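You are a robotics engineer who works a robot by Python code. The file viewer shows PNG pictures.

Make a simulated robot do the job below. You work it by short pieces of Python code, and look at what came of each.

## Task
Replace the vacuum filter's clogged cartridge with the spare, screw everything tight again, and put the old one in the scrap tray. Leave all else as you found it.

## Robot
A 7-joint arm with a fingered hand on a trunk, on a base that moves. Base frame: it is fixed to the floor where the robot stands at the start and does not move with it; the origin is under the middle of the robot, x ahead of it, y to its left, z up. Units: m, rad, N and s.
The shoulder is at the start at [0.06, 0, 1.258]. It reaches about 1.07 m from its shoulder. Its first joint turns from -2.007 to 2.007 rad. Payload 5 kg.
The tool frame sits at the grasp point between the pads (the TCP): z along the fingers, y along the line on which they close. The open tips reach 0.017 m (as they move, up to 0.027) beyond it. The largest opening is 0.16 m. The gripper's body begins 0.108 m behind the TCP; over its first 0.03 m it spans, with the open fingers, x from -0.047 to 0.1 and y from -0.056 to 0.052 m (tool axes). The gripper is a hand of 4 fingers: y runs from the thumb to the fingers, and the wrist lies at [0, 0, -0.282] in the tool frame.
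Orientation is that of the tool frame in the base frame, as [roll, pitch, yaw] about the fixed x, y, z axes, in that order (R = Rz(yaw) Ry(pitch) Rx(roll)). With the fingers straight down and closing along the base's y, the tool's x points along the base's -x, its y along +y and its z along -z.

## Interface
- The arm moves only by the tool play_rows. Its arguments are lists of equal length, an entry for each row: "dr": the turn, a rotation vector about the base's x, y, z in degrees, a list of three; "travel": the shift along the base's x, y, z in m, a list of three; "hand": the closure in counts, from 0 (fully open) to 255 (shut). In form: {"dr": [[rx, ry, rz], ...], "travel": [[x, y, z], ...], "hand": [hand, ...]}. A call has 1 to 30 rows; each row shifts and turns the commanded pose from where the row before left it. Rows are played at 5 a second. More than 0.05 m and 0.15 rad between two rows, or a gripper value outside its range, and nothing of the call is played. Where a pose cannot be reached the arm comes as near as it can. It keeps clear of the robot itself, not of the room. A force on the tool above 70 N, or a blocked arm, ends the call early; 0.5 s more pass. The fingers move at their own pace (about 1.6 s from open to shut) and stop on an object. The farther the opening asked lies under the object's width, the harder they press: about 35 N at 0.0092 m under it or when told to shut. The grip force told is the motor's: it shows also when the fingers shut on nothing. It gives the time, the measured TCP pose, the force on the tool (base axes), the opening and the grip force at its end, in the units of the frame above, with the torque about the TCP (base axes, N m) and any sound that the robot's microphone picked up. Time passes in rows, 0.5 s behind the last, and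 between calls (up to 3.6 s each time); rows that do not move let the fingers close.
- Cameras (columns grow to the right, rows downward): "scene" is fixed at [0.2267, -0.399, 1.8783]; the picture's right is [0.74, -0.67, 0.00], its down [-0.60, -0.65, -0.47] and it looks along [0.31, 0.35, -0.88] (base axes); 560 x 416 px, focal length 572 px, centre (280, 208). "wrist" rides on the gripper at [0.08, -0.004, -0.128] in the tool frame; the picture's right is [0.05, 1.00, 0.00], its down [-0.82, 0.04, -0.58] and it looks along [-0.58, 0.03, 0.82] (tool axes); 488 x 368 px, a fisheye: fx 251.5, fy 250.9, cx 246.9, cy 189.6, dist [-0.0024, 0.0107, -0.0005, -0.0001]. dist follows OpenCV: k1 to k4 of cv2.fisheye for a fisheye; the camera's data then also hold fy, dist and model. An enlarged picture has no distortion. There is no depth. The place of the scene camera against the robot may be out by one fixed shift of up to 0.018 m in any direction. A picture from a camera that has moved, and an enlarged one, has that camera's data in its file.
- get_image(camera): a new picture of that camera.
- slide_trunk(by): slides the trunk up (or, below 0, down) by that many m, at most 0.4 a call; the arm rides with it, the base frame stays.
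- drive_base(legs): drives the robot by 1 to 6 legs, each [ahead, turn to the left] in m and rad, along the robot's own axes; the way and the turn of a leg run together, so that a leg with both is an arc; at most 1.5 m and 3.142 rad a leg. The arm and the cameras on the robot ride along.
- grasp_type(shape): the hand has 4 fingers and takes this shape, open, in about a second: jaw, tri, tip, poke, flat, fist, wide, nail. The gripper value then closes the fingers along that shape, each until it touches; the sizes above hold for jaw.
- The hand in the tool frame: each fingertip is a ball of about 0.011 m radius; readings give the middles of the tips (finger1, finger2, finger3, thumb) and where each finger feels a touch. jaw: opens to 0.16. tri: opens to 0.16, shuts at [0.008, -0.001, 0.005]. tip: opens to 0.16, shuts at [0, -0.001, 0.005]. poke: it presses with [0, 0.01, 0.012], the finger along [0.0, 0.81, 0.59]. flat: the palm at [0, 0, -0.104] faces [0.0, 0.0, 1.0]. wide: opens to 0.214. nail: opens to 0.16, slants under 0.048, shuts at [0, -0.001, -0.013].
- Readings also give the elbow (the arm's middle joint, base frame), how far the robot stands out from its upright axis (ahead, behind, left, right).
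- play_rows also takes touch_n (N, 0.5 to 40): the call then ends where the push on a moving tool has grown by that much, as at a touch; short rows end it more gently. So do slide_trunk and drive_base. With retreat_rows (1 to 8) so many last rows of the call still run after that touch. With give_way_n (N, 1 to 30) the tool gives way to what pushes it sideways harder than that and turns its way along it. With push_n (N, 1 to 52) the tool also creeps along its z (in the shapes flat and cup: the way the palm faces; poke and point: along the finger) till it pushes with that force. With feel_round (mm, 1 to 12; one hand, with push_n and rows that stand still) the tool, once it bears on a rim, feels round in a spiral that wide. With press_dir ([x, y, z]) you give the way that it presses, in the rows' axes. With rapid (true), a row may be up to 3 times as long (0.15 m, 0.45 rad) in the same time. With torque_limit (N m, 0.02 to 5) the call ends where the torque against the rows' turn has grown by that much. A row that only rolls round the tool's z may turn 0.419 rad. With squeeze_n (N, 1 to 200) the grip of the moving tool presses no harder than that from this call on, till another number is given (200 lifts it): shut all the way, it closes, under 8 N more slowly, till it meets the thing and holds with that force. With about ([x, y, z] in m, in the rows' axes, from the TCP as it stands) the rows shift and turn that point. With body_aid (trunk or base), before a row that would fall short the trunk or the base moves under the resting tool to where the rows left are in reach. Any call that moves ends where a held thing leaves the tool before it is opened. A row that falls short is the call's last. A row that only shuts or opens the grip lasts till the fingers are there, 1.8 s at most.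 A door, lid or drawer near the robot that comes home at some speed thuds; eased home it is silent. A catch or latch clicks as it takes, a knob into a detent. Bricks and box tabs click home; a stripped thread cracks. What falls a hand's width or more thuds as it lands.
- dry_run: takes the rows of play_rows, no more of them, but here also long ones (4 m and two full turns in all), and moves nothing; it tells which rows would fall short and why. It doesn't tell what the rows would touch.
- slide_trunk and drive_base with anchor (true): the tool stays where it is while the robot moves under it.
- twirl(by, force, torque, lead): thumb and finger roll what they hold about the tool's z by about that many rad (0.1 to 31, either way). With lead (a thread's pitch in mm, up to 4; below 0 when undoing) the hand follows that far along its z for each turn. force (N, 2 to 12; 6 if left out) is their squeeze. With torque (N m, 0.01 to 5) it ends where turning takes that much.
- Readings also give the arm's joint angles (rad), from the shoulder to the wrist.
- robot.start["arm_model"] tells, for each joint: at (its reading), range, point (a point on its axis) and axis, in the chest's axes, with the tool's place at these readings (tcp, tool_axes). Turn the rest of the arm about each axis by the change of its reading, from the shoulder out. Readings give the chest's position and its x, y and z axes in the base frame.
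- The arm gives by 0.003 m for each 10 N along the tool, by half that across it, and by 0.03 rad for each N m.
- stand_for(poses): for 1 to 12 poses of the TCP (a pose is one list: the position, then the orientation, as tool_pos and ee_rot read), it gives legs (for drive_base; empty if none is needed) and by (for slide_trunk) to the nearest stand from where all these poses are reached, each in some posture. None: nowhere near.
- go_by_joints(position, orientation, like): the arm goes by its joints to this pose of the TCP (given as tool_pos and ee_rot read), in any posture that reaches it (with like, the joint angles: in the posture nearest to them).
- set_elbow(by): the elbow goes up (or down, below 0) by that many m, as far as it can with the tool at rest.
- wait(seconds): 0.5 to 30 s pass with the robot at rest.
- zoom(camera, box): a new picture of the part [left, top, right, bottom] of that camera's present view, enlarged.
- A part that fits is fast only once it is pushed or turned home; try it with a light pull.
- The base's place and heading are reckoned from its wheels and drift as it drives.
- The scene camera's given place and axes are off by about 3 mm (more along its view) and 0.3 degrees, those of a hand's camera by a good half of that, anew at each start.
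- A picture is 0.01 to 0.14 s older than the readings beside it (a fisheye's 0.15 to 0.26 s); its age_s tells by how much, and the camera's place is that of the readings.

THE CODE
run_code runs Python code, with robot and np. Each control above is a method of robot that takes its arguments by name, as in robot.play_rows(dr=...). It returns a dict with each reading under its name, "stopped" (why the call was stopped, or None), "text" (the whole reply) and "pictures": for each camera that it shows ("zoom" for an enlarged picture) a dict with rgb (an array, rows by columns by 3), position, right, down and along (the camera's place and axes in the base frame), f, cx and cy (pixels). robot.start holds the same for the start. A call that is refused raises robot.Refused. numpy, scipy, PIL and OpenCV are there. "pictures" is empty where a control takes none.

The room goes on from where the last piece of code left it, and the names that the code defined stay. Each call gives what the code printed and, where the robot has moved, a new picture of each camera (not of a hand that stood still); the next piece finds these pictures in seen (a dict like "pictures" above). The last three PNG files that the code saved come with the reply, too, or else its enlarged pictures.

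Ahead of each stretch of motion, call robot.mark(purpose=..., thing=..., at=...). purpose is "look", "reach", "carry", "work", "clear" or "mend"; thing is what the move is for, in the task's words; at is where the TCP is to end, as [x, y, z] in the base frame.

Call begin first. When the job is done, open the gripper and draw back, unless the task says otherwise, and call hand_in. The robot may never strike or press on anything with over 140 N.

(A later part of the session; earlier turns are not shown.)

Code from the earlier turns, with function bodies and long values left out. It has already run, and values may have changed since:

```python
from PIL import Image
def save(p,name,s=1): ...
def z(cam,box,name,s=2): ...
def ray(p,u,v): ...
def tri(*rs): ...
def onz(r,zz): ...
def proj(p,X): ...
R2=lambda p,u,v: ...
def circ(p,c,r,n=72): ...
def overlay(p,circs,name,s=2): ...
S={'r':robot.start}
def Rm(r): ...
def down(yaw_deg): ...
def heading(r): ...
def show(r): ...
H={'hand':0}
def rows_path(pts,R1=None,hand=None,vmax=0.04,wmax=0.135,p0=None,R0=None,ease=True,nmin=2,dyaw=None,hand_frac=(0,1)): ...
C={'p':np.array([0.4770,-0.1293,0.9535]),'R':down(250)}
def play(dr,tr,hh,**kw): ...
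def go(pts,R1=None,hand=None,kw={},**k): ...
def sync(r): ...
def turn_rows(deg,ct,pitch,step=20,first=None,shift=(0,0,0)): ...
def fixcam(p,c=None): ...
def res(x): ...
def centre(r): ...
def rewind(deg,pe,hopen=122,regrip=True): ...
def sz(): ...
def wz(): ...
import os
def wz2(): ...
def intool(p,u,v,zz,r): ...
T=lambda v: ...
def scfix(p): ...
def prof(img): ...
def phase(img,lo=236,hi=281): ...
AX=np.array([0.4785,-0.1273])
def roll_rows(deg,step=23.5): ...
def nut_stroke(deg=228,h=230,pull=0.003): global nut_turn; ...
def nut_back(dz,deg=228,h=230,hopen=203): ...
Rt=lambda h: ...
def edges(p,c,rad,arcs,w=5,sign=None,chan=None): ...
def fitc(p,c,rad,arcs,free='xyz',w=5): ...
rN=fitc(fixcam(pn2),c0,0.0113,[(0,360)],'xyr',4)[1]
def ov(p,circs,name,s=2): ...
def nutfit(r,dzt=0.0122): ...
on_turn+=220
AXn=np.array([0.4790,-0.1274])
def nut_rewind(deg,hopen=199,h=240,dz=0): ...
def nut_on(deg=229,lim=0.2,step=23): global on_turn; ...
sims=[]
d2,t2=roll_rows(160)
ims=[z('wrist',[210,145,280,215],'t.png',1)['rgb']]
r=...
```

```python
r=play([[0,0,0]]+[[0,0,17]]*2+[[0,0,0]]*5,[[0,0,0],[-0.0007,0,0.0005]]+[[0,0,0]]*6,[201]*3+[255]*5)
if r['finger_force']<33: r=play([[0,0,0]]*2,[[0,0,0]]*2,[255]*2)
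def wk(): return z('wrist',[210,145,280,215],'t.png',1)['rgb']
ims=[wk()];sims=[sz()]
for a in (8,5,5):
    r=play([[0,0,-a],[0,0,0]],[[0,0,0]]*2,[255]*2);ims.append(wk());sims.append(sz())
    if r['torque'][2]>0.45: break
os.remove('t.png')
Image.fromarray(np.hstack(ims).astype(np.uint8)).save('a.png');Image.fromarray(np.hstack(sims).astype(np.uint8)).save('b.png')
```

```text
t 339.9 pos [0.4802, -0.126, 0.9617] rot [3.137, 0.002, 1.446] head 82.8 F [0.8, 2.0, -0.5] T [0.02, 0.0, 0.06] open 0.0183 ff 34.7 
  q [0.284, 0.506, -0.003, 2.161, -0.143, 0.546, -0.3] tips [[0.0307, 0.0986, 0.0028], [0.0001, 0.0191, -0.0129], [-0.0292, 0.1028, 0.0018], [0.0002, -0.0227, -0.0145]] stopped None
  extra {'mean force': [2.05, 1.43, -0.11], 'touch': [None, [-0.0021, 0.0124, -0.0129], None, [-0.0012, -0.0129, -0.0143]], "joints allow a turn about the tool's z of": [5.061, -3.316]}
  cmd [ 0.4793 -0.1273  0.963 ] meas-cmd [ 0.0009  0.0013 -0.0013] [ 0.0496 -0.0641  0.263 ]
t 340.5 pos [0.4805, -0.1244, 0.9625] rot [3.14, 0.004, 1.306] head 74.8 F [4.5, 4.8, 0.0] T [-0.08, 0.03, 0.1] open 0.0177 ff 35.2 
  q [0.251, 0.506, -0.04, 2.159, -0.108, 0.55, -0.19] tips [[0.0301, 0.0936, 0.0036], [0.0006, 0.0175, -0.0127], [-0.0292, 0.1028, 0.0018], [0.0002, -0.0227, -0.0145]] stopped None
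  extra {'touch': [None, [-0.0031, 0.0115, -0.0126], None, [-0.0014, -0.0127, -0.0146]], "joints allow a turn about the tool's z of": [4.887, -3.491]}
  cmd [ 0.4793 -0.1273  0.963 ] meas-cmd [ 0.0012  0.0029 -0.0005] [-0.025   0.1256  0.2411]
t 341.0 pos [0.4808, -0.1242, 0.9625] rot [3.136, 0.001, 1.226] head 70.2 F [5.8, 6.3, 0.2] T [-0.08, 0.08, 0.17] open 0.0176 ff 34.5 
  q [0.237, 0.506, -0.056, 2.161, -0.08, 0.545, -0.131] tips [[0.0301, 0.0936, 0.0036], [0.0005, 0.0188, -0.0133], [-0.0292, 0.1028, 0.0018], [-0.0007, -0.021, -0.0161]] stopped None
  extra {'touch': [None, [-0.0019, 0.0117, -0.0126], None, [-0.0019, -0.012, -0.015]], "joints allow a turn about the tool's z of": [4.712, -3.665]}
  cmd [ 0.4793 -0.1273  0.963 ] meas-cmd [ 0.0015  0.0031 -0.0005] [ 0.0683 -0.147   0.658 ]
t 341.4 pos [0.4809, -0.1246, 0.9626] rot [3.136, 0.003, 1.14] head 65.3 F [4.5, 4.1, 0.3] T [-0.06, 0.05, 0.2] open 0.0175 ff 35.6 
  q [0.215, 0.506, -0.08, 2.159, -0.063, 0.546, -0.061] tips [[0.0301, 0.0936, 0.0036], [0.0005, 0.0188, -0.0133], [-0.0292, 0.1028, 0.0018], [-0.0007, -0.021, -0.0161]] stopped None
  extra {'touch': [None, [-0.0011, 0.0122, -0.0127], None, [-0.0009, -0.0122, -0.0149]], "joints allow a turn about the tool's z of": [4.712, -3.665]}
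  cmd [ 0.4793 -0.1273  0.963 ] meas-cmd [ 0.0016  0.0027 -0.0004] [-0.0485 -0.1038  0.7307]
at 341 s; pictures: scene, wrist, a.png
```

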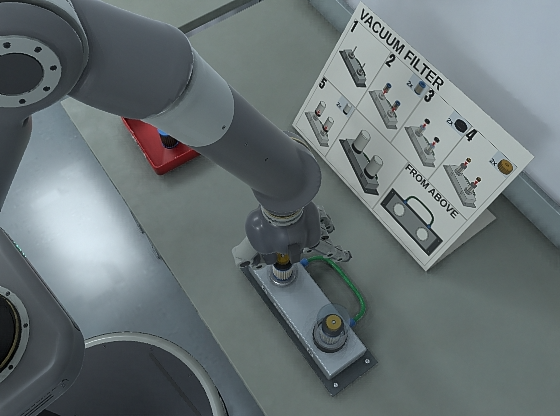

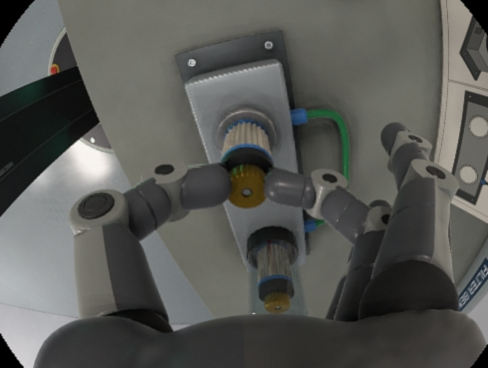

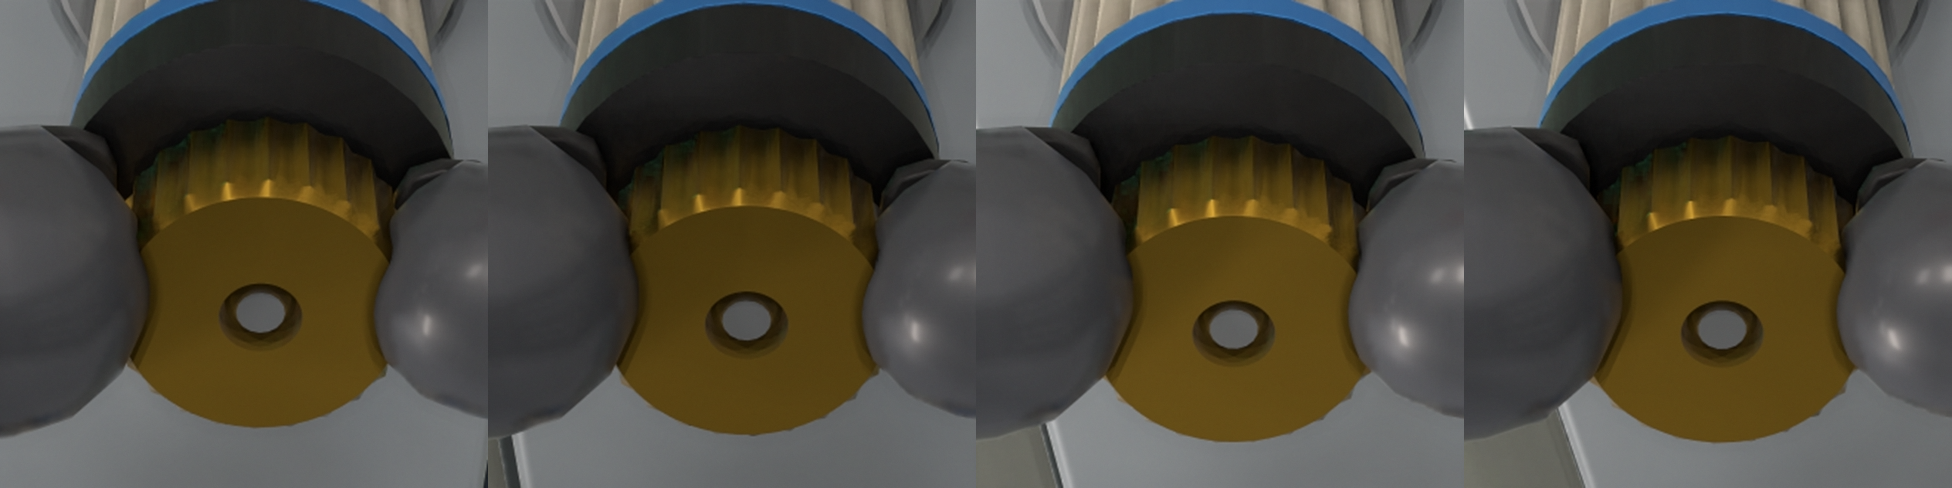

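```python
robot.mark(purpose='mend',thing='brass nut (recentre the pinch)',at=[*AX,0.963])
d=down(80).apply([-0.0022,0,0])
r=play([[0,0,0],[0,0,8],[0,0,8],[0,0,0]],[[0,0,0],d/2,d/2,[0,0,0]],[203]*4)
j=wk();os.remove('t.png');Image.fromarray(j.astype(np.uint8)).resize((976,976),Image.LANCZOS).save('a.png')
```

```text
t 344.7 pos [0.4786, -0.1294, 0.9632] rot [3.138, 0.0, 1.411] head 80.8 F [-0.2, 0.4, 0.4] T [-0.01, -0.01, 0.0] open 0.0332 ff 0.1 
  q [0.29, 0.499, -0.01, 2.161, -0.131, 0.553, -0.286] tips [[0.0301, 0.1254, -0.0152], [-0.0004, 0.0272, -0.0121], [-0.0299, 0.1242, -0.0151], [0.0, -0.0286, -0.0142]] stopped None
  extra {"joints allow a turn about the tool's z of": [5.061, -3.491]}
  cmd [ 0.4789 -0.1295  0.963 ] meas-cmd [-0.0003  0.0001  0.0002] [ 0.1696 -0.0277  0.2575]
at 345 s; pictures: scene, wrist, a.png
```

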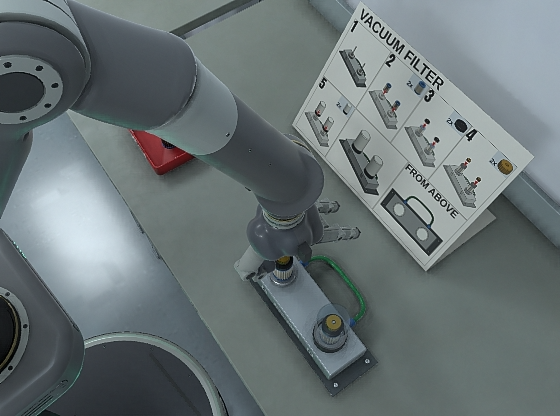

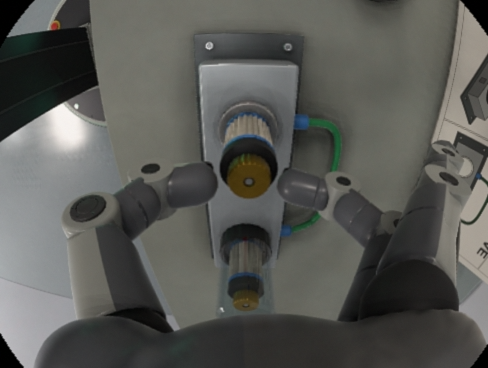

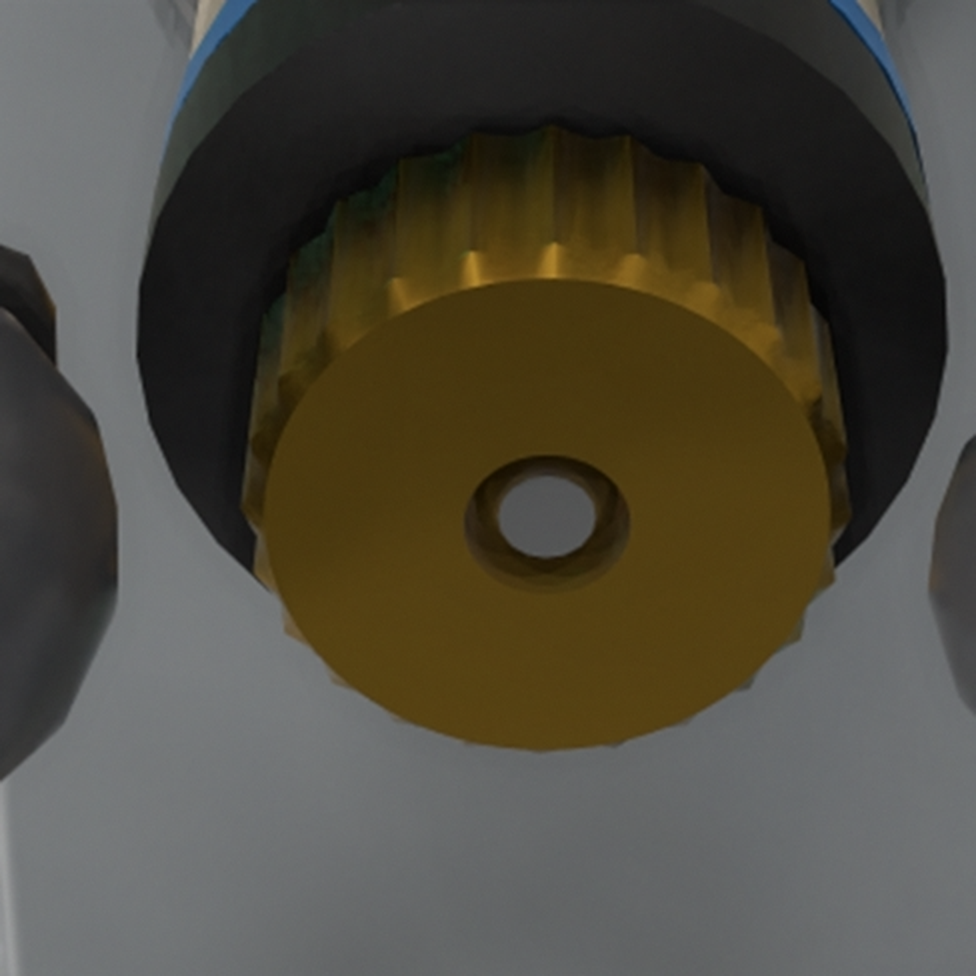

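```python
pw=z('wrist',[210,145,280,215],'t.png',1);os.remove('t.png')
def nut_in_tool(pw,r,uv,rgb=None):
    p=fixcam(pw)
    if rgb is not None: p['rgb']=rgb
    hd=heading(r);c0=onz(ray(p,*uv),r['tool_pos'][2]+0.013)
    c,_,e,n=fitc(p,c0,rN,[(hd-50,hd+50),(hd+130,hd+230)],'xyz',9)
    return Rm(r).inv().apply(c-np.array(r['tool_pos'])),c,e
print(nut_in_tool(pw,r,(273,262)))
print('frame0',nut_in_tool(pw,r,(260,316),ims[0]),'frame3',nut_in_tool(pw,r,(258,331),ims[3]))
```

```text
(array([ 0.0015, -0.0003, -0.012 ]), array([ 0.4785, -0.1279,  0.9752]), 0.021)
frame0 (array([-0.0023, -0.0011, -0.0145]), array([ 0.4771, -0.1315,  0.9777]), 0.016) frame3 (array([-0.0041, -0.0012, -0.0144]), array([ 0.4767, -0.1332,  0.9775]), 0.024)
at 345 s; pictures: 394_zoom.png
```

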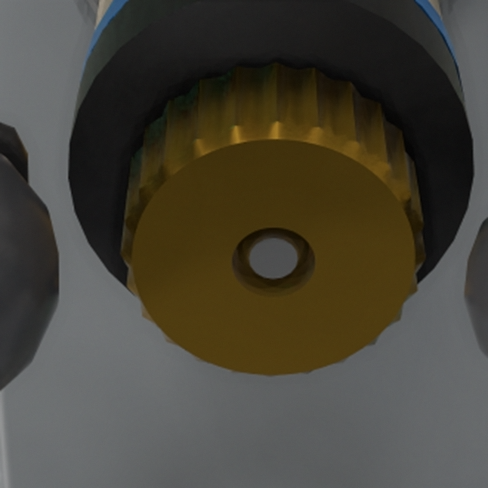

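```python
d=C['R'].apply([0.0016,0,0]);d[2]=-0.0022
r=play([[0,0,0]]*2,[d,[0,0,0]],[203]*2)
pw=z('wrist',[210,145,280,215],'a.png',1)
print(nut_in_tool(pw,r,(268,290)))
```

```text
t 345.4 pos [0.4784, -0.127, 0.9626] rot [3.139, -0.001, 1.405] head 80.5 F [-0.9, 0.6, 0.7] T [0.01, -0.04, 0.0] open 0.0332 ff 0.1 
  q [0.286, 0.504, -0.01, 2.161, -0.127, 0.546, -0.281] tips [[0.0301, 0.1254, -0.0152], [-0.0004, 0.0272, -0.0121], [-0.0299, 0.1242, -0.0151], [0.0, -0.0286, -0.0142]] stopped None
  extra {"joints allow a turn about the tool's z of": [4.887, -3.491]}
  cmd [ 0.4792 -0.1279  0.9608] meas-cmd [-0.0008  0.0009  0.0018] [ 0.2355  0.0189 -0.0863]
(array([-0.0003,  0.0002, -0.0131]), array([ 0.4785, -0.1273,  0.9757]), 0.013)
at 345 s; pictures: scene, wrist, a.png
```

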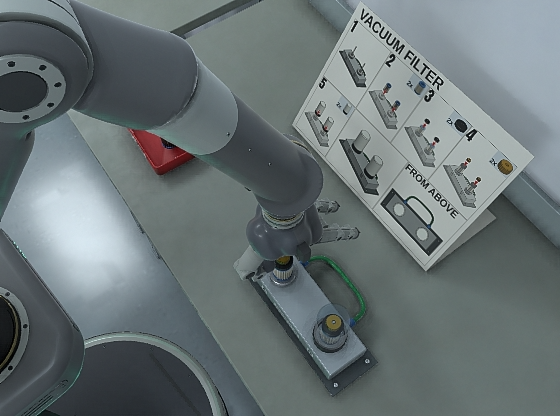

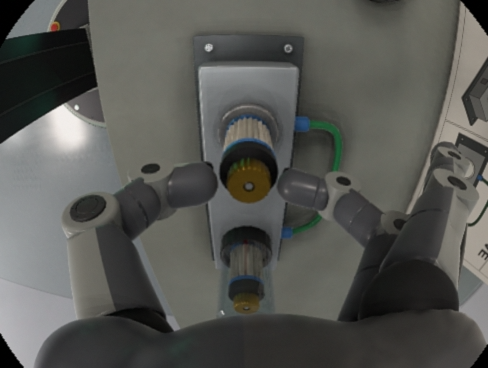

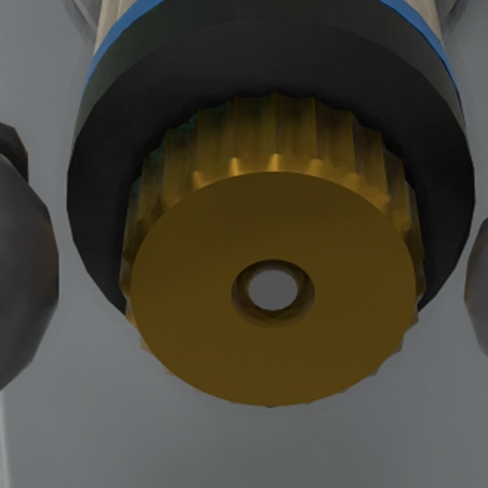

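```python
robot.mark(purpose='work',thing='brass nut (tighten)',at=[*AX,0.962])
r=play([[0,0,0]]*6,[[0,0,-0.0009]]+[[0,0,0]]*5,[203]+[255]*5)
if r['finger_force']<33: r=play([[0,0,0]]*2,[[0,0,0]]*2,[255]*2)
def chk():
    pw=z('wrist',[210,145,280,215],'t.png',1);t=nut_in_tool(pw,S['r'],(265,297))[0];print('   nut in tool',t);return pw['rgb'],t
j,t=chk();ims=[j];sims=[sz()]
for a in (7,5,5):
    d=C['R'].apply([0.5*t[0],0,0])*[1,1,0]
    r=play([[0,0,-a],[0,0,0]],[d,[0,0,0]],[255]*2);j,t=chk();ims.append(j);sims.append(sz())
    if r['torque'][2]>0.45: break
os.remove('t.png')
Image.fromarray(np.hstack(ims).astype(np.uint8)).save('a.png');Image.fromarray(np.hstack(sims).astype(np.uint8)).save('b.png')
```

```text
t 347.7 pos [0.4791, -0.1279, 0.9619] rot [3.14, 0.002, 1.402] head 80.3 F [0.9, 0.0, 0.5] T [-0.03, 0.03, -0.11] open 0.0244 ff 35.0 
  q [0.284, 0.508, -0.012, 2.159, -0.127, 0.546, -0.276] tips [[0.0305, 0.097, 0.003], [0.0, 0.0242, -0.0118], [-0.0298, 0.0947, 0.004], [0.0002, -0.0256, -0.0141]] stopped None
  extra {'mean force': [1.11, -0.36, 1.23], 'touch': [None, [0.0048, 0.0182, -0.0006], None, [-0.0052, -0.0172, -0.0022]], "joints allow a turn about the tool's z of": [4.887, -3.491]}
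  cmd [ 0.4792 -0.1279  0.9599] meas-cmd [-0.0001 -0.      0.002 ] [ 0.0755  0.1035 -0.2584]
   nut in tool [ 0.0004 -0.0002 -0.0133]
t 348.3 pos [0.4802, -0.1266, 0.9607] rot [-3.141, 0.001, 1.282] head 73.5 F [2.8, -0.1, 0.9] T [0.0, 0.04, 0.07] open 0.0231 ff 35.4 
  q [0.255, 0.51, -0.044, 2.155, -0.098, 0.55, -0.18] tips [[0.0297, 0.0936, 0.0043], [0.0003, 0.0229, -0.0112], [-0.0298, 0.0947, 0.004], [-0.0004, -0.0248, -0.0133]] stopped None
  extra {'touch': [None, [0.0042, 0.0158, -0.0022], None, [-0.0046, -0.0165, -0.002]], "joints allow a turn about the tool's z of": [4.887, -3.491]}
  cmd [ 0.4792 -0.1277  0.9599] meas-cmd [0.001  0.0011 0.0008] [ 0.1779  0.1974 -0.1341]
   nut in tool [ 0.0003 -0.0008 -0.0146]
t 348.7 pos [0.4802, -0.1263, 0.9608] rot [3.14, 0.003, 1.213] head 69.5 F [3.0, 0.5, 0.6] T [-0.02, 0.04, 0.77] open 0.0229 ff 35.1 
  q [0.237, 0.51, -0.061, 2.157, -0.079, 0.55, -0.129] tips [[0.0297, 0.0936, 0.0043], [0.0003, 0.0229, -0.0112], [-0.0298, 0.0947, 0.004], [-0.0004, -0.0248, -0.0133]] stopped None
  extra {'touch': [None, [-0.006, 0.017, -0.001], None, [0.0056, -0.0175, -0.0003]], "joints allow a turn about the tool's z of": [4.712, -3.665]}
  cmd [ 0.4793 -0.1275  0.9599] meas-cmd [0.0009 0.0012 0.0009] [0.041  0.107  0.9126]
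   nut in tool [-0.0009 -0.0005 -0.0136]
at 349 s; pictures: scene, wrist, a.png, b.png
```

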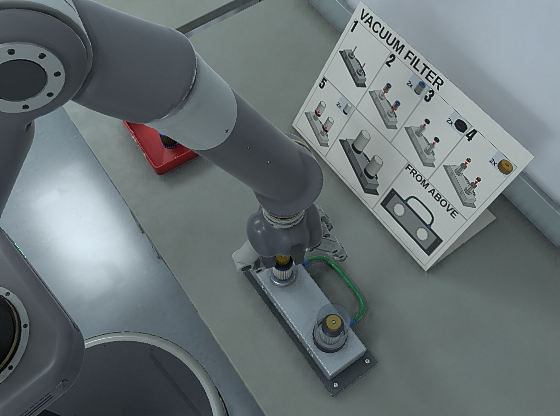

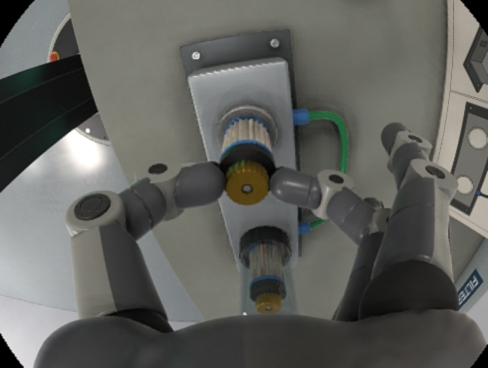

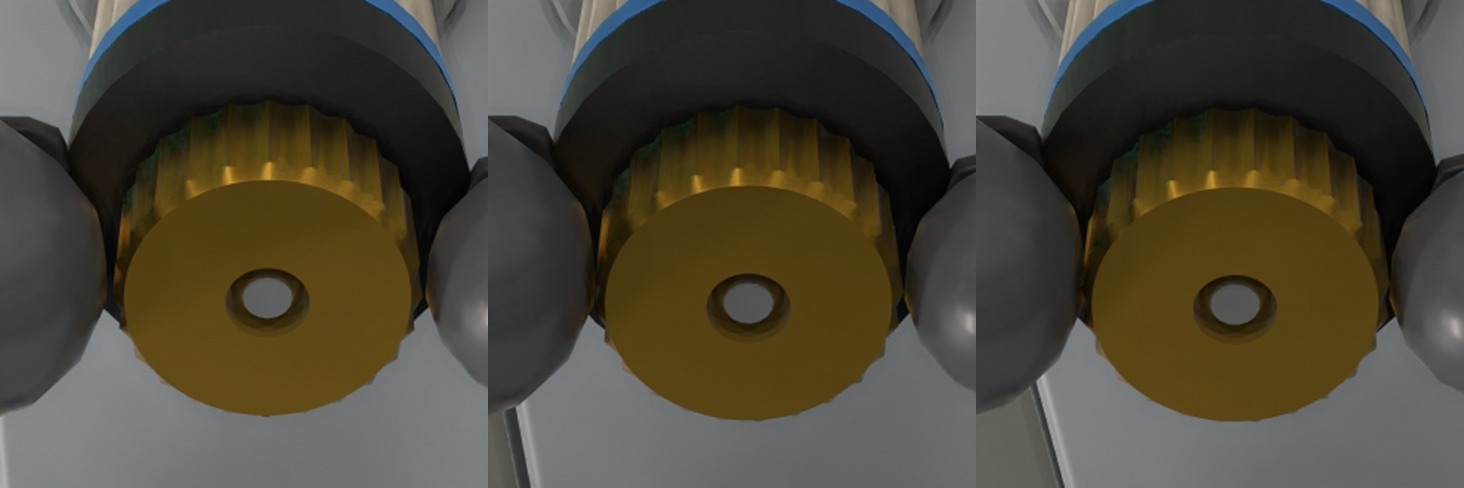

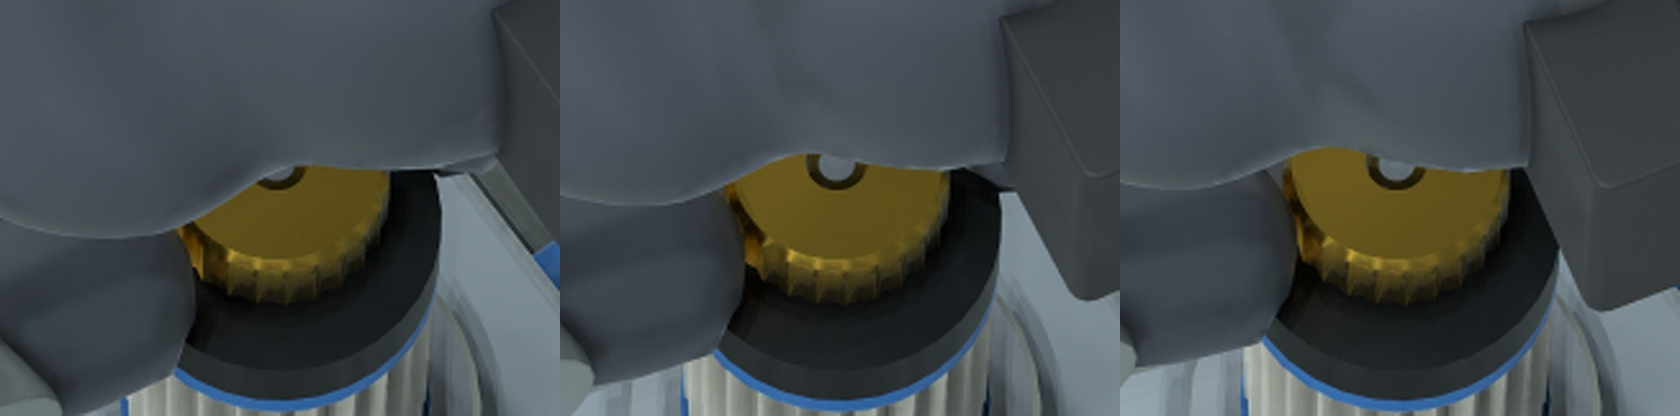

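```python
import inspect
import os
robot.mark(purpose='mend',thing='brass nut',at=[0.4785,-0.1272,0.9632])
d=np.array([-0.0012,-0.0005,0.0026])
r=play([[0,0,0],[0,0,0],[0,0,5.5],[0,0,6],[0,0,0]],[[0,0,0],d*np.array([0,0,1]),d*np.array([.5,.5,0]),d*np.array([.5,.5,0]),[0,0,0]],[201]*5)
a,t=chk(); b=sz()
os.remove('t.png')
from PIL import Image
Image.fromarray(a).save('a.png');Image.fromarray(b).save('b.png')
```

```text
t 350.8 pos [0.4778, -0.1275, 0.9611] rot [3.14, 0.001, 1.398] head 80.1 F [0.4, -0.4, 0.0] T [0.02, 0.01, -0.02] open 0.0343 ff 0.1 
  q [0.281, 0.504, -0.017, 2.162, -0.129, 0.548, -0.274] tips [[0.0304, 0.122, -0.0121], [-0.0003, 0.0283, -0.0122], [-0.0303, 0.1238, -0.014], [-0.0004, -0.0295, -0.0146]] stopped None
  extra {"joints allow a turn about the tool's z of": [4.887, -3.491]}
  cmd [ 0.4781 -0.128   0.9625] meas-cmd [-0.0003  0.0005 -0.0014] [0.1326 0.0932 0.0124]
   nut in tool [-0.0043  0.0002 -0.0127]
at 351 s; pictures: scene, wrist, a.png, b.png
```

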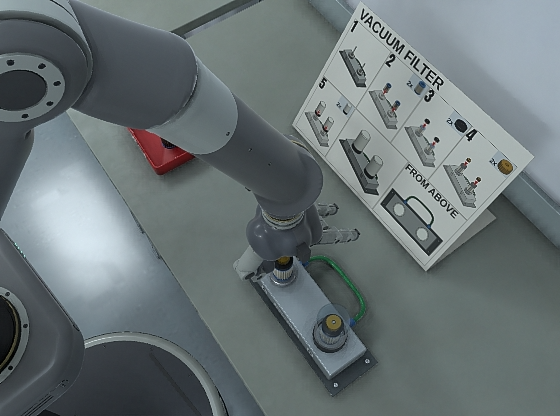

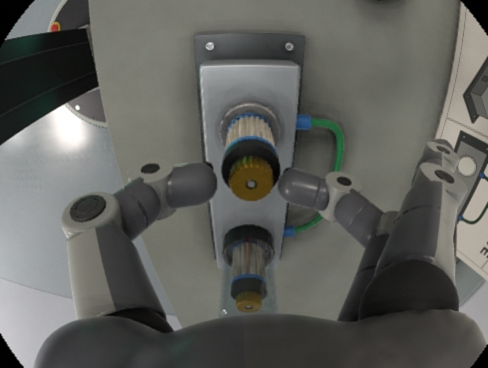

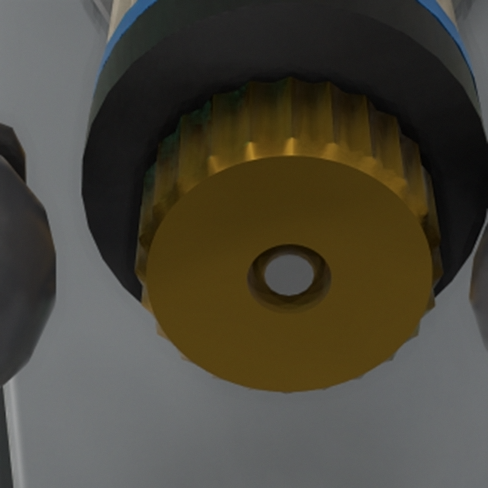

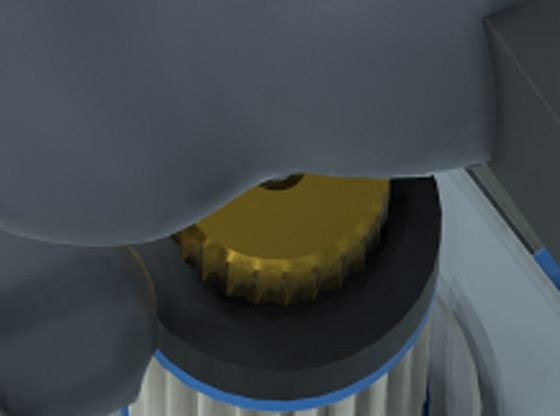

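```python
pw=z('wrist',[210,145,280,215],'t.png',1);os.remove('t.png')
for uv in [(289,273),(285,275),(265,297)]:
    t,c,e=nut_in_tool(pw,S['r'],uv);print(uv,t,c,e)
p=fixcam(pw)
for zz in (0.975,0.976,0.977):
    c=onz(ray(p,289,273),zz);print(zz,c,Rm(S['r']).inv().apply(c-np.array(S['r']['tool_pos'])))
print(rN)
```

```text
(289, 273) [-0.001   0.0018 -0.0154] [ 0.4793 -0.1288  0.9765] 0.017
(285, 275) [-0.001   0.0018 -0.0154] [ 0.4793 -0.1288  0.9765] 0.016
(265, 297) [-0.0054  0.     -0.0113] [ 0.4769 -0.1328  0.9724] 0.095
0.975 [ 0.4793 -0.1291  0.975 ] [-0.0014  0.0018 -0.0139]
0.976 [ 0.4793 -0.1285  0.976 ] [-0.0007  0.0017 -0.0149]
0.977 [ 0.4794 -0.1278  0.977 ] [-0.      0.0016 -0.0159]
0.0115195439584766
at 351 s; pictures: 412_zoom.png
```

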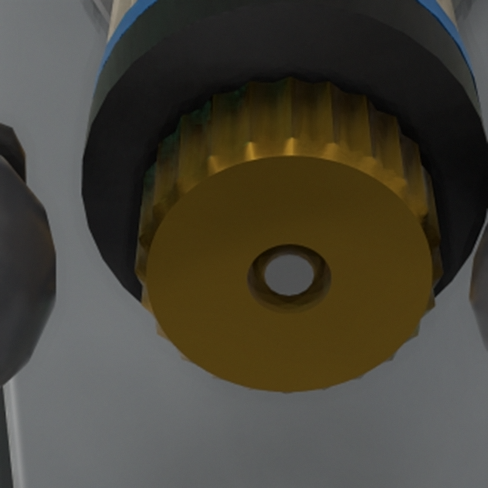

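```python
def chk2(uv):
    pw=z('wrist',[210,145,280,215],'t.png',1);os.remove('t.png');t,c,e=nut_in_tool(pw,S['r'],uv);print('   nut in tool',t,c,e);return pw['rgb'],t
d=np.array([0.0018,-0.0011,0.0018])
r=play([[0,0,0]]*2,[d,[0,0,0]],[201]*2)
a,t=chk2((270,285));Image.fromarray(a).save('a.png')
```

```text
t 351.3 pos [0.4792, -0.1292, 0.964] rot [3.14, 0.001, 1.398] head 80.1 F [1.1, 0.4, 0.4] T [0.0, 0.02, 0.0] open 0.0343 ff 0.1 
  q [0.283, 0.503, -0.017, 2.157, -0.131, 0.557, -0.278] tips [[0.0304, 0.122, -0.0121], [-0.0003, 0.0283, -0.0122], [-0.0299, 0.123, -0.0128], [-0.0004, -0.0295, -0.0146]] stopped None
  extra {"joints allow a turn about the tool's z of": [4.887, -3.491]}
  cmd [ 0.4799 -0.1291  0.9643] meas-cmd [-0.0007 -0.0001 -0.0003] [0.1326 0.0932 0.0124]
   nut in tool [-0.0008 -0.0007 -0.0121] [ 0.4783 -0.1298  0.9761] 0.082
at 351 s; pictures: scene, wrist, a.png
```

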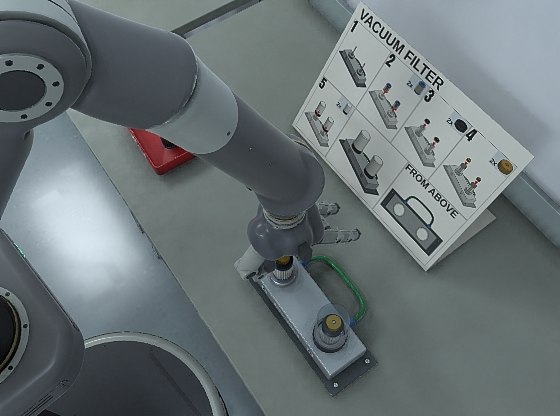

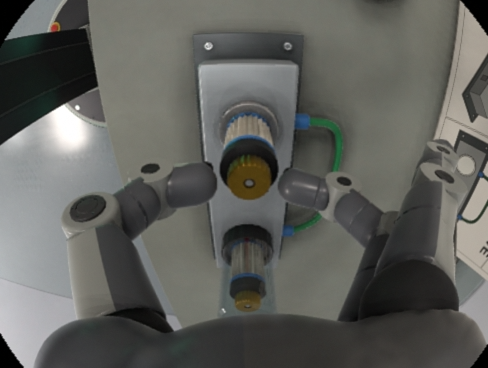

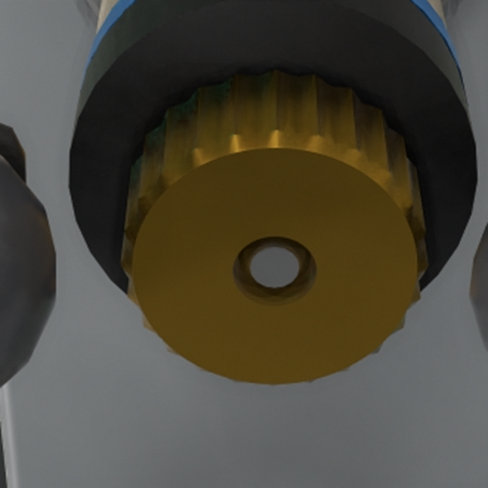

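```python
a,t=chk2((274,266));a,t=chk2((276,268))
```

```text
nut in tool [ 0.0007  0.0003 -0.0129] [ 0.4796 -0.1285  0.9769] 0.021
   nut in tool [ 0.0007  0.0003 -0.0129] [ 0.4796 -0.1285  0.9769] 0.018
at 351 s; pictures: 416_zoom.png, 417_zoom.png
```

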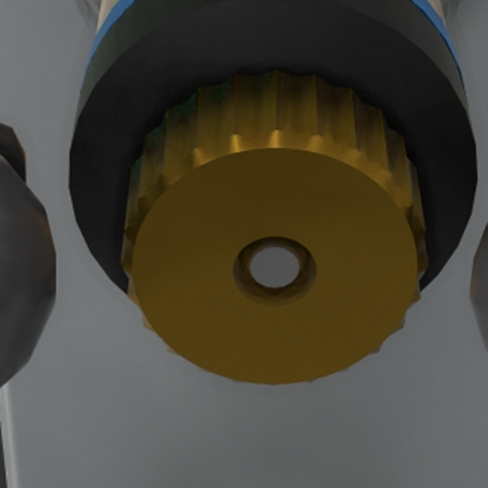

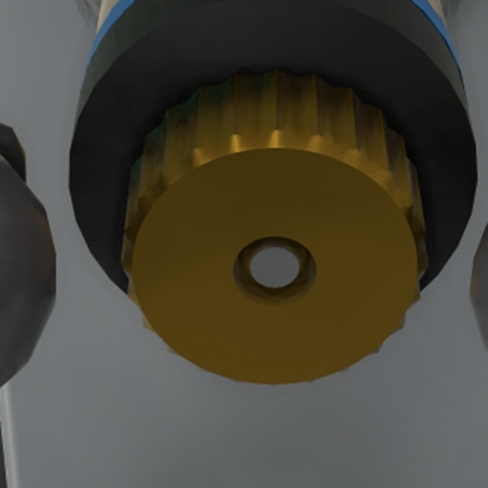

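```python
robot.mark(purpose='work',thing='brass nut',at=[0.4797,-0.1285,0.9638])
d=np.array([0.0002,0.0005,-0.0003])
r=play([[0,0,0]]*5,[d]+[[0,0,0]]*4,[201]+[255]*4)
print(r['touch'])
a,t=chk2((272,272));b0=sz();os.remove('t.png');Image.fromarray(a).save('a.png');Image.fromarray(b0).save('b.png')
```

```text
t 353.2 pos [0.4806, -0.1305, 0.9637] rot [3.138, 0.0, 1.398] head 80.1 F [-0.5, -2.2, -0.2] T [0.05, -0.11, 0.02] open 0.0177 ff 35.2 
  q [0.284, 0.503, -0.016, 2.155, -0.129, 0.553, -0.279] tips [[0.0292, 0.108, -0.0021], [0.0008, 0.0188, -0.0122], [-0.0297, 0.1074, -0.0021], [0.0001, -0.022, -0.0144]] stopped None
  extra {'mean force': [0.45, -1.38, 0.01], 'touch': [None, [0.0018, 0.0124, -0.0074], None, [0.0026, -0.0136, -0.0122]], "joints allow a turn about the tool's z of": [4.887, -3.491]}
  cmd [ 0.4801 -0.1286  0.964 ] meas-cmd [ 0.0005 -0.0019 -0.0003] [ 0.1693 -0.0296  0.0127]
[None, [0.0018, 0.0124, -0.0074], None, [0.0026, -0.0136, -0.0122]]
   nut in tool [ 0.0029 -0.0017 -0.0125] [ 0.4793 -0.1274  0.9762] 0.096
at 353 s; pictures: scene, wrist, a.png, b.png
```

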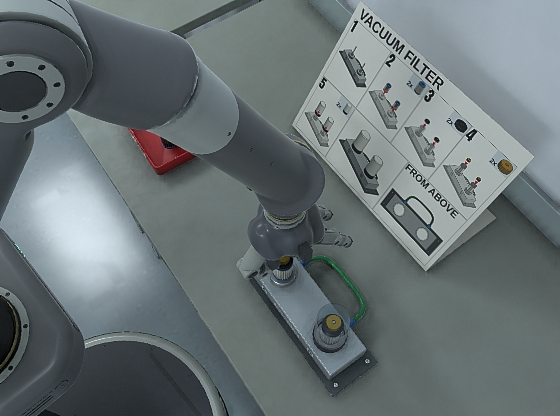

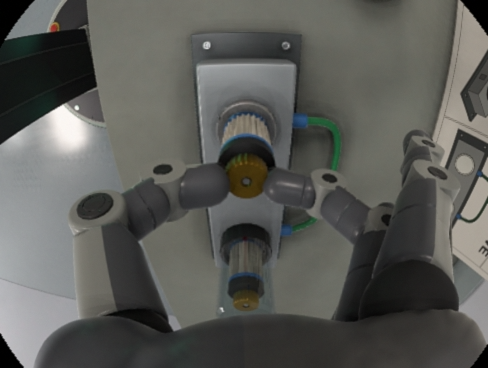

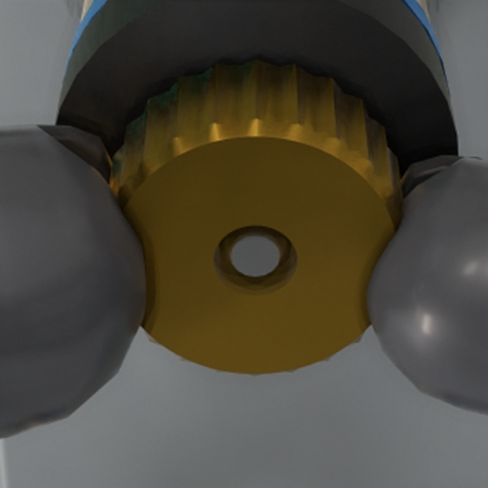

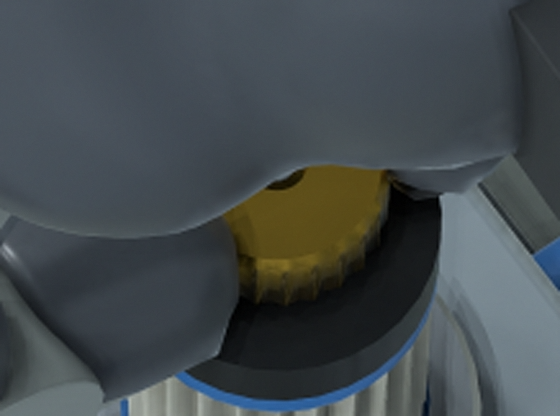

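```python
d=np.array([0.0008,0.0010,-0.0003])
r=play([[0,0,0]]*4,[[0,0,0],[0,0,0],d,[0,0,0]],[255]*4,squeeze_n=2)
print(r.get('touch'))
def hole(rgb):
    # centre of the grey stud end seen through the nut's hole
    import cv2
    a=rgb.astype(float);m=(np.abs(a[...,0]-a[...,2])<14)&(a[...,1]>60)
    n,l,st,ce=cv2.connectedComponentsWithStats(m.astype(np.uint8))
    c=[(ce[i],st[i,4]) for i in range(1,n) if 700<st[i,4]<3000 and 180<ce[i][0]<340 and 190<ce[i][1]<350]
    return c
a=z('wrist',[210,145,280,215],'t.png',1)['rgb'];os.remove('t.png');print(hole(a));Image.fromarray(a).save('a.png')
```

```text
t 354.5 pos [0.4801, -0.1284, 0.9644] rot [3.14, 0.0, 1.398] head 80.1 F [0.1, -4.4, 2.1] T [0.07, 0.0, 0.04] open 0.02 ff 3.2 
  q [0.281, 0.503, -0.017, 2.154, -0.129, 0.559, -0.276] tips [[0.0303, 0.103, 0.0014], [-0.001, 0.0205, -0.0128], [-0.0301, 0.1032, 0.0012], [0.0003, -0.0243, -0.0132]] stopped None
  extra {'touch': [None, [0.0005, 0.0114, -0.0118], None, [0.0016, -0.0141, -0.0132]], "joints allow a turn about the tool's z of": [4.887, -3.491]}
  cmd [ 0.4809 -0.1276  0.9637] meas-cmd [-0.0008 -0.0008  0.0007] [0.189  0.0833 0.0125]
[None, [0.0005, 0.0114, -0.0118], None, [0.0016, -0.0141, -0.0132]]
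[(array([250.9728, 260.2205]), np.int32(1510))]
at 354 s; pictures: scene, wrist, a.png
```

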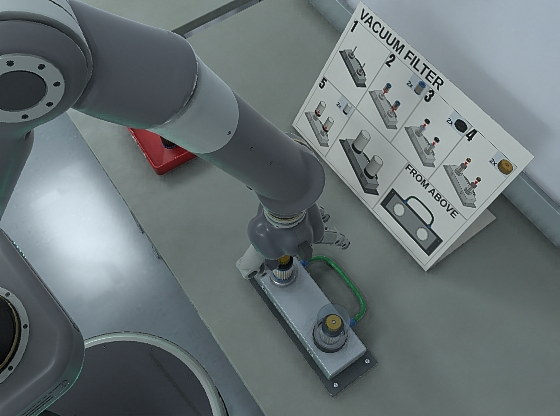

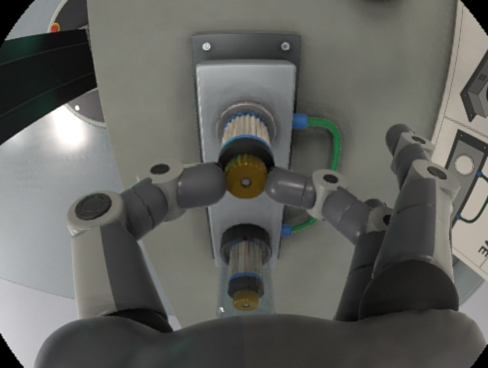

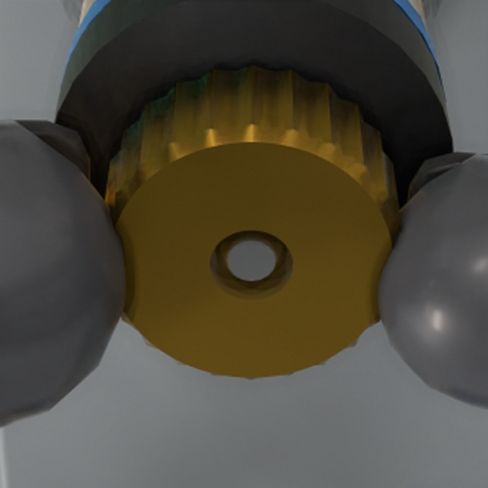

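```python
r=play([[0,0,0]]*3,[[0,0,0]]*3,[255]*3,squeeze_n=200)
print(r.get('touch'))
a0=z('wrist',[210,145,280,215],'t.png',1)['rgb'];b0=sz();print(hole(a0))
cn=np.array([0.0005,-0.0014,0])
dr,tr=turn_rows(-8,cn,0.001,step=4)
r=play(dr+[[0,0,0]],tr+[[0,0,0]],[255]*(len(dr)+1))
print(r.get('touch'))
a1=z('wrist',[210,145,280,215],'t.png',1)['rgb'];b1=sz();print(hole(a1));os.remove('t.png')
Image.fromarray(np.hstack([a0,a1])).save('a.png');Image.fromarray(np.hstack([b0,b1])).save('b.png')
```

```text
t 355.6 pos [0.4808, -0.1305, 0.9636] rot [3.138, 0.0, 1.398] head 80.1 F [-0.7, -5.5, 0.6] T [0.06, -0.14, 0.08] open 0.0183 ff 34.9 
  q [0.284, 0.504, -0.014, 2.155, -0.127, 0.553, -0.278] tips [[0.0301, 0.0977, 0.0032], [-0.0002, 0.0186, -0.0117], [-0.0304, 0.0993, 0.0025], [-0.0002, -0.0235, -0.0143]] stopped None
  extra {'mean force': [-0.96, -4.73, 0.44], 'touch': [None, [0.0018, 0.011, -0.0092], None, [0.0036, -0.014, -0.0125]], "joints allow a turn about the tool's z of": [4.887, -3.491]}
  cmd [ 0.4809 -0.1276  0.9637] meas-cmd [-0.0001 -0.0029 -0.0001] [ 0.1693 -0.0296  0.0127]
[None, [0.0018, 0.011, -0.0092], None, [0.0036, -0.014, -0.0125]]
[(array([251.7939, 259.6077]), np.int32(1514))]
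t 356.3 pos [0.4803, -0.1284, 0.9643] rot [3.131, -0.003, 1.265] head 72.5 F [-1.1, -4.3, 1.2] T [0.09, -0.21, 0.2] open 0.0175 ff 35.0 
  q [0.262, 0.501, -0.044, 2.162, -0.086, 0.543, -0.18] tips [[0.0296, 0.0945, 0.0043], [-0.0002, 0.0186, -0.0117], [-0.0297, 0.0943, 0.0048], [0.0001, -0.0213, -0.0138]] stopped None
  extra {'touch': [None, [0.0017, 0.0105, -0.0078], None, [0.0017, -0.0132, -0.0136]], "joints allow a turn about the tool's z of": [4.887, -3.491]}
  cmd [ 0.4807 -0.1278  0.9637] meas-cmd [-0.0004 -0.0006  0.0006] [ 0.2054 -0.4867  0.3923]
[None, [0.0017, 0.0105, -0.0078], None, [0.0017, -0.0132, -0.0136]]
[(array([253.0046, 264.5355]), np.int32(1507))]
at 356 s; pictures: scene, wrist, a.png, b.png
```

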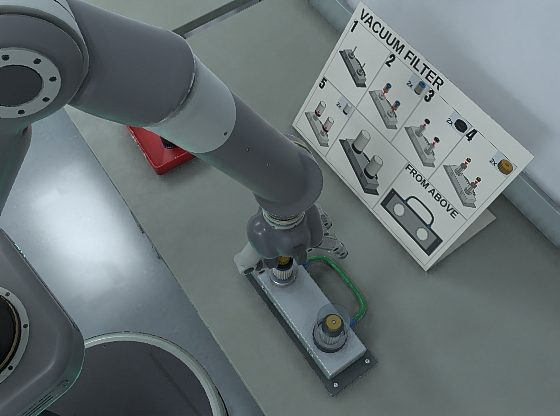

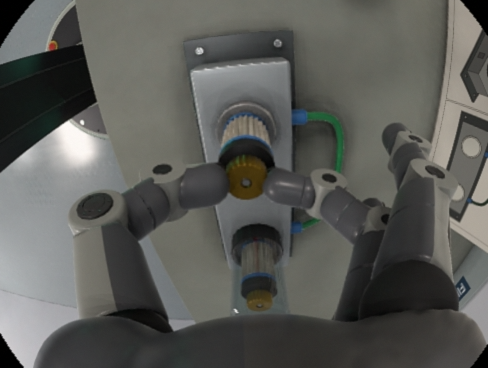

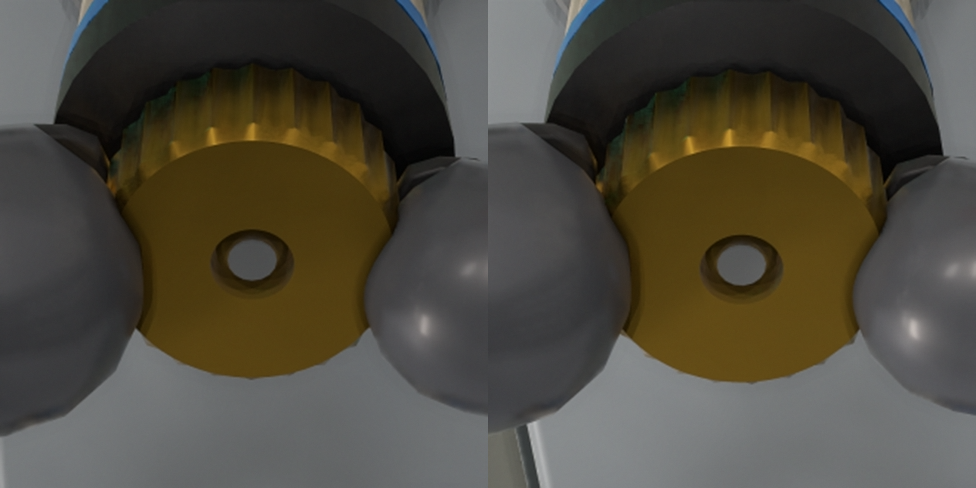

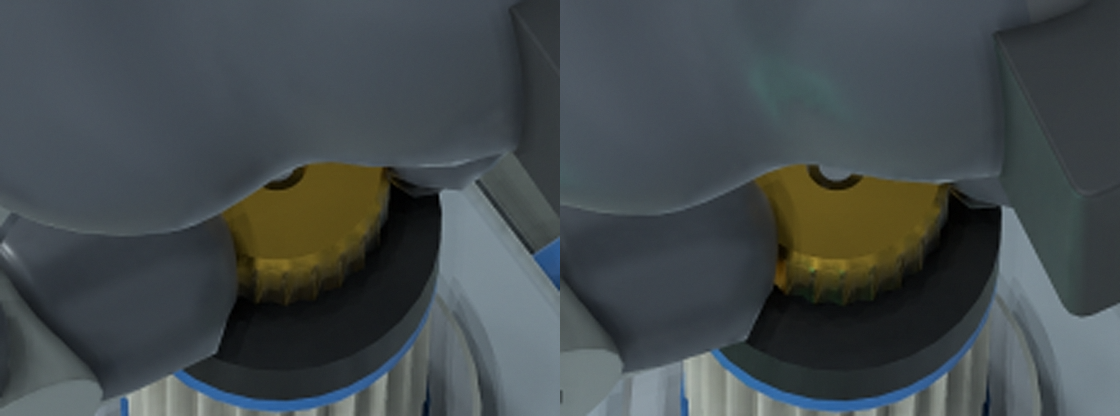

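```python
def stepnut(deg):
    dr,tr=turn_rows(deg,cn,0.001,step=4)
    r=play(dr+[[0,0,0]]*2,tr+[[0,0,0]]*2,[255]*(len(dr)+2))
    a=z('wrist',[210,145,280,215],'t.png',1)['rgb'];b=sz();print(hole(a));os.remove('t.png');return r,a,b
r,a2,b2=stepnut(-7)
r,a3,b3=stepnut(-6) if r['torque'][2]<0.42 else (r,a2,b2)
Image.fromarray(np.hstack([a1,a2,a3])).save('a.png');Image.fromarray(np.vstack([b[200:330] for b in (b0,b1,b2,b3)])).save('b.png')
```

```text
t 357.4 pos [0.4805, -0.1269, 0.9639] rot [3.135, 0.006, 1.139] head 65.3 F [-0.2, -0.2, 0.9] T [0.02, -0.08, 0.09] open 0.0173 ff 35.1 
  q [0.215, 0.503, -0.086, 2.159, -0.065, 0.552, -0.066] tips [[0.0303, 0.0941, 0.005], [-0.0002, 0.0186, -0.0117], [-0.0299, 0.0937, 0.0035], [0.0, -0.0223, -0.015]] stopped None
  extra {'mean force': [0.2, -0.57, 0.14], 'touch': [None, [0.0007, 0.0117, -0.0094], None, [-0.0006, -0.0126, -0.0134]], "joints allow a turn about the tool's z of": [4.712, -3.665]}
  cmd [ 0.4806 -0.128   0.9637] meas-cmd [-0.0001  0.0011  0.0002] [-0.2282 -0.0838  0.1738]
[(array([255.3122, 283.2327]), np.int32(1470))]
t 358.3 pos [0.482, -0.1276, 0.964] rot [3.138, 0.0, 1.038] head 59.5 F [1.1, 2.2, 0.1] T [-0.03, -0.09, 0.23] open 0.0171 ff 35.2 
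  q [0.201, 0.504, -0.105, 2.159, -0.033, 0.553, 0.003] tips [[0.0303, 0.0941, 0.005], [0.0003, 0.018, -0.0122], [-0.0299, 0.0937, 0.0035], [0.0, -0.0223, -0.015]] stopped None
  extra {'mean force': [2.6, 0.85, 0.55], 'touch': [None, [-0.0001, 0.0116, -0.0093], None, [-0.0004, -0.0135, -0.0135]], "joints allow a turn about the tool's z of": [4.538, -3.84]}
  cmd [ 0.4805 -0.1281  0.9636] meas-cmd [0.0015 0.0005 0.0004] [ 0.1478 -0.0878  0.3862]
[(array([255.4708, 290.7045]), np.int32(1472))]
at 358 s; pictures: scene, wrist, a.png, b.png
```

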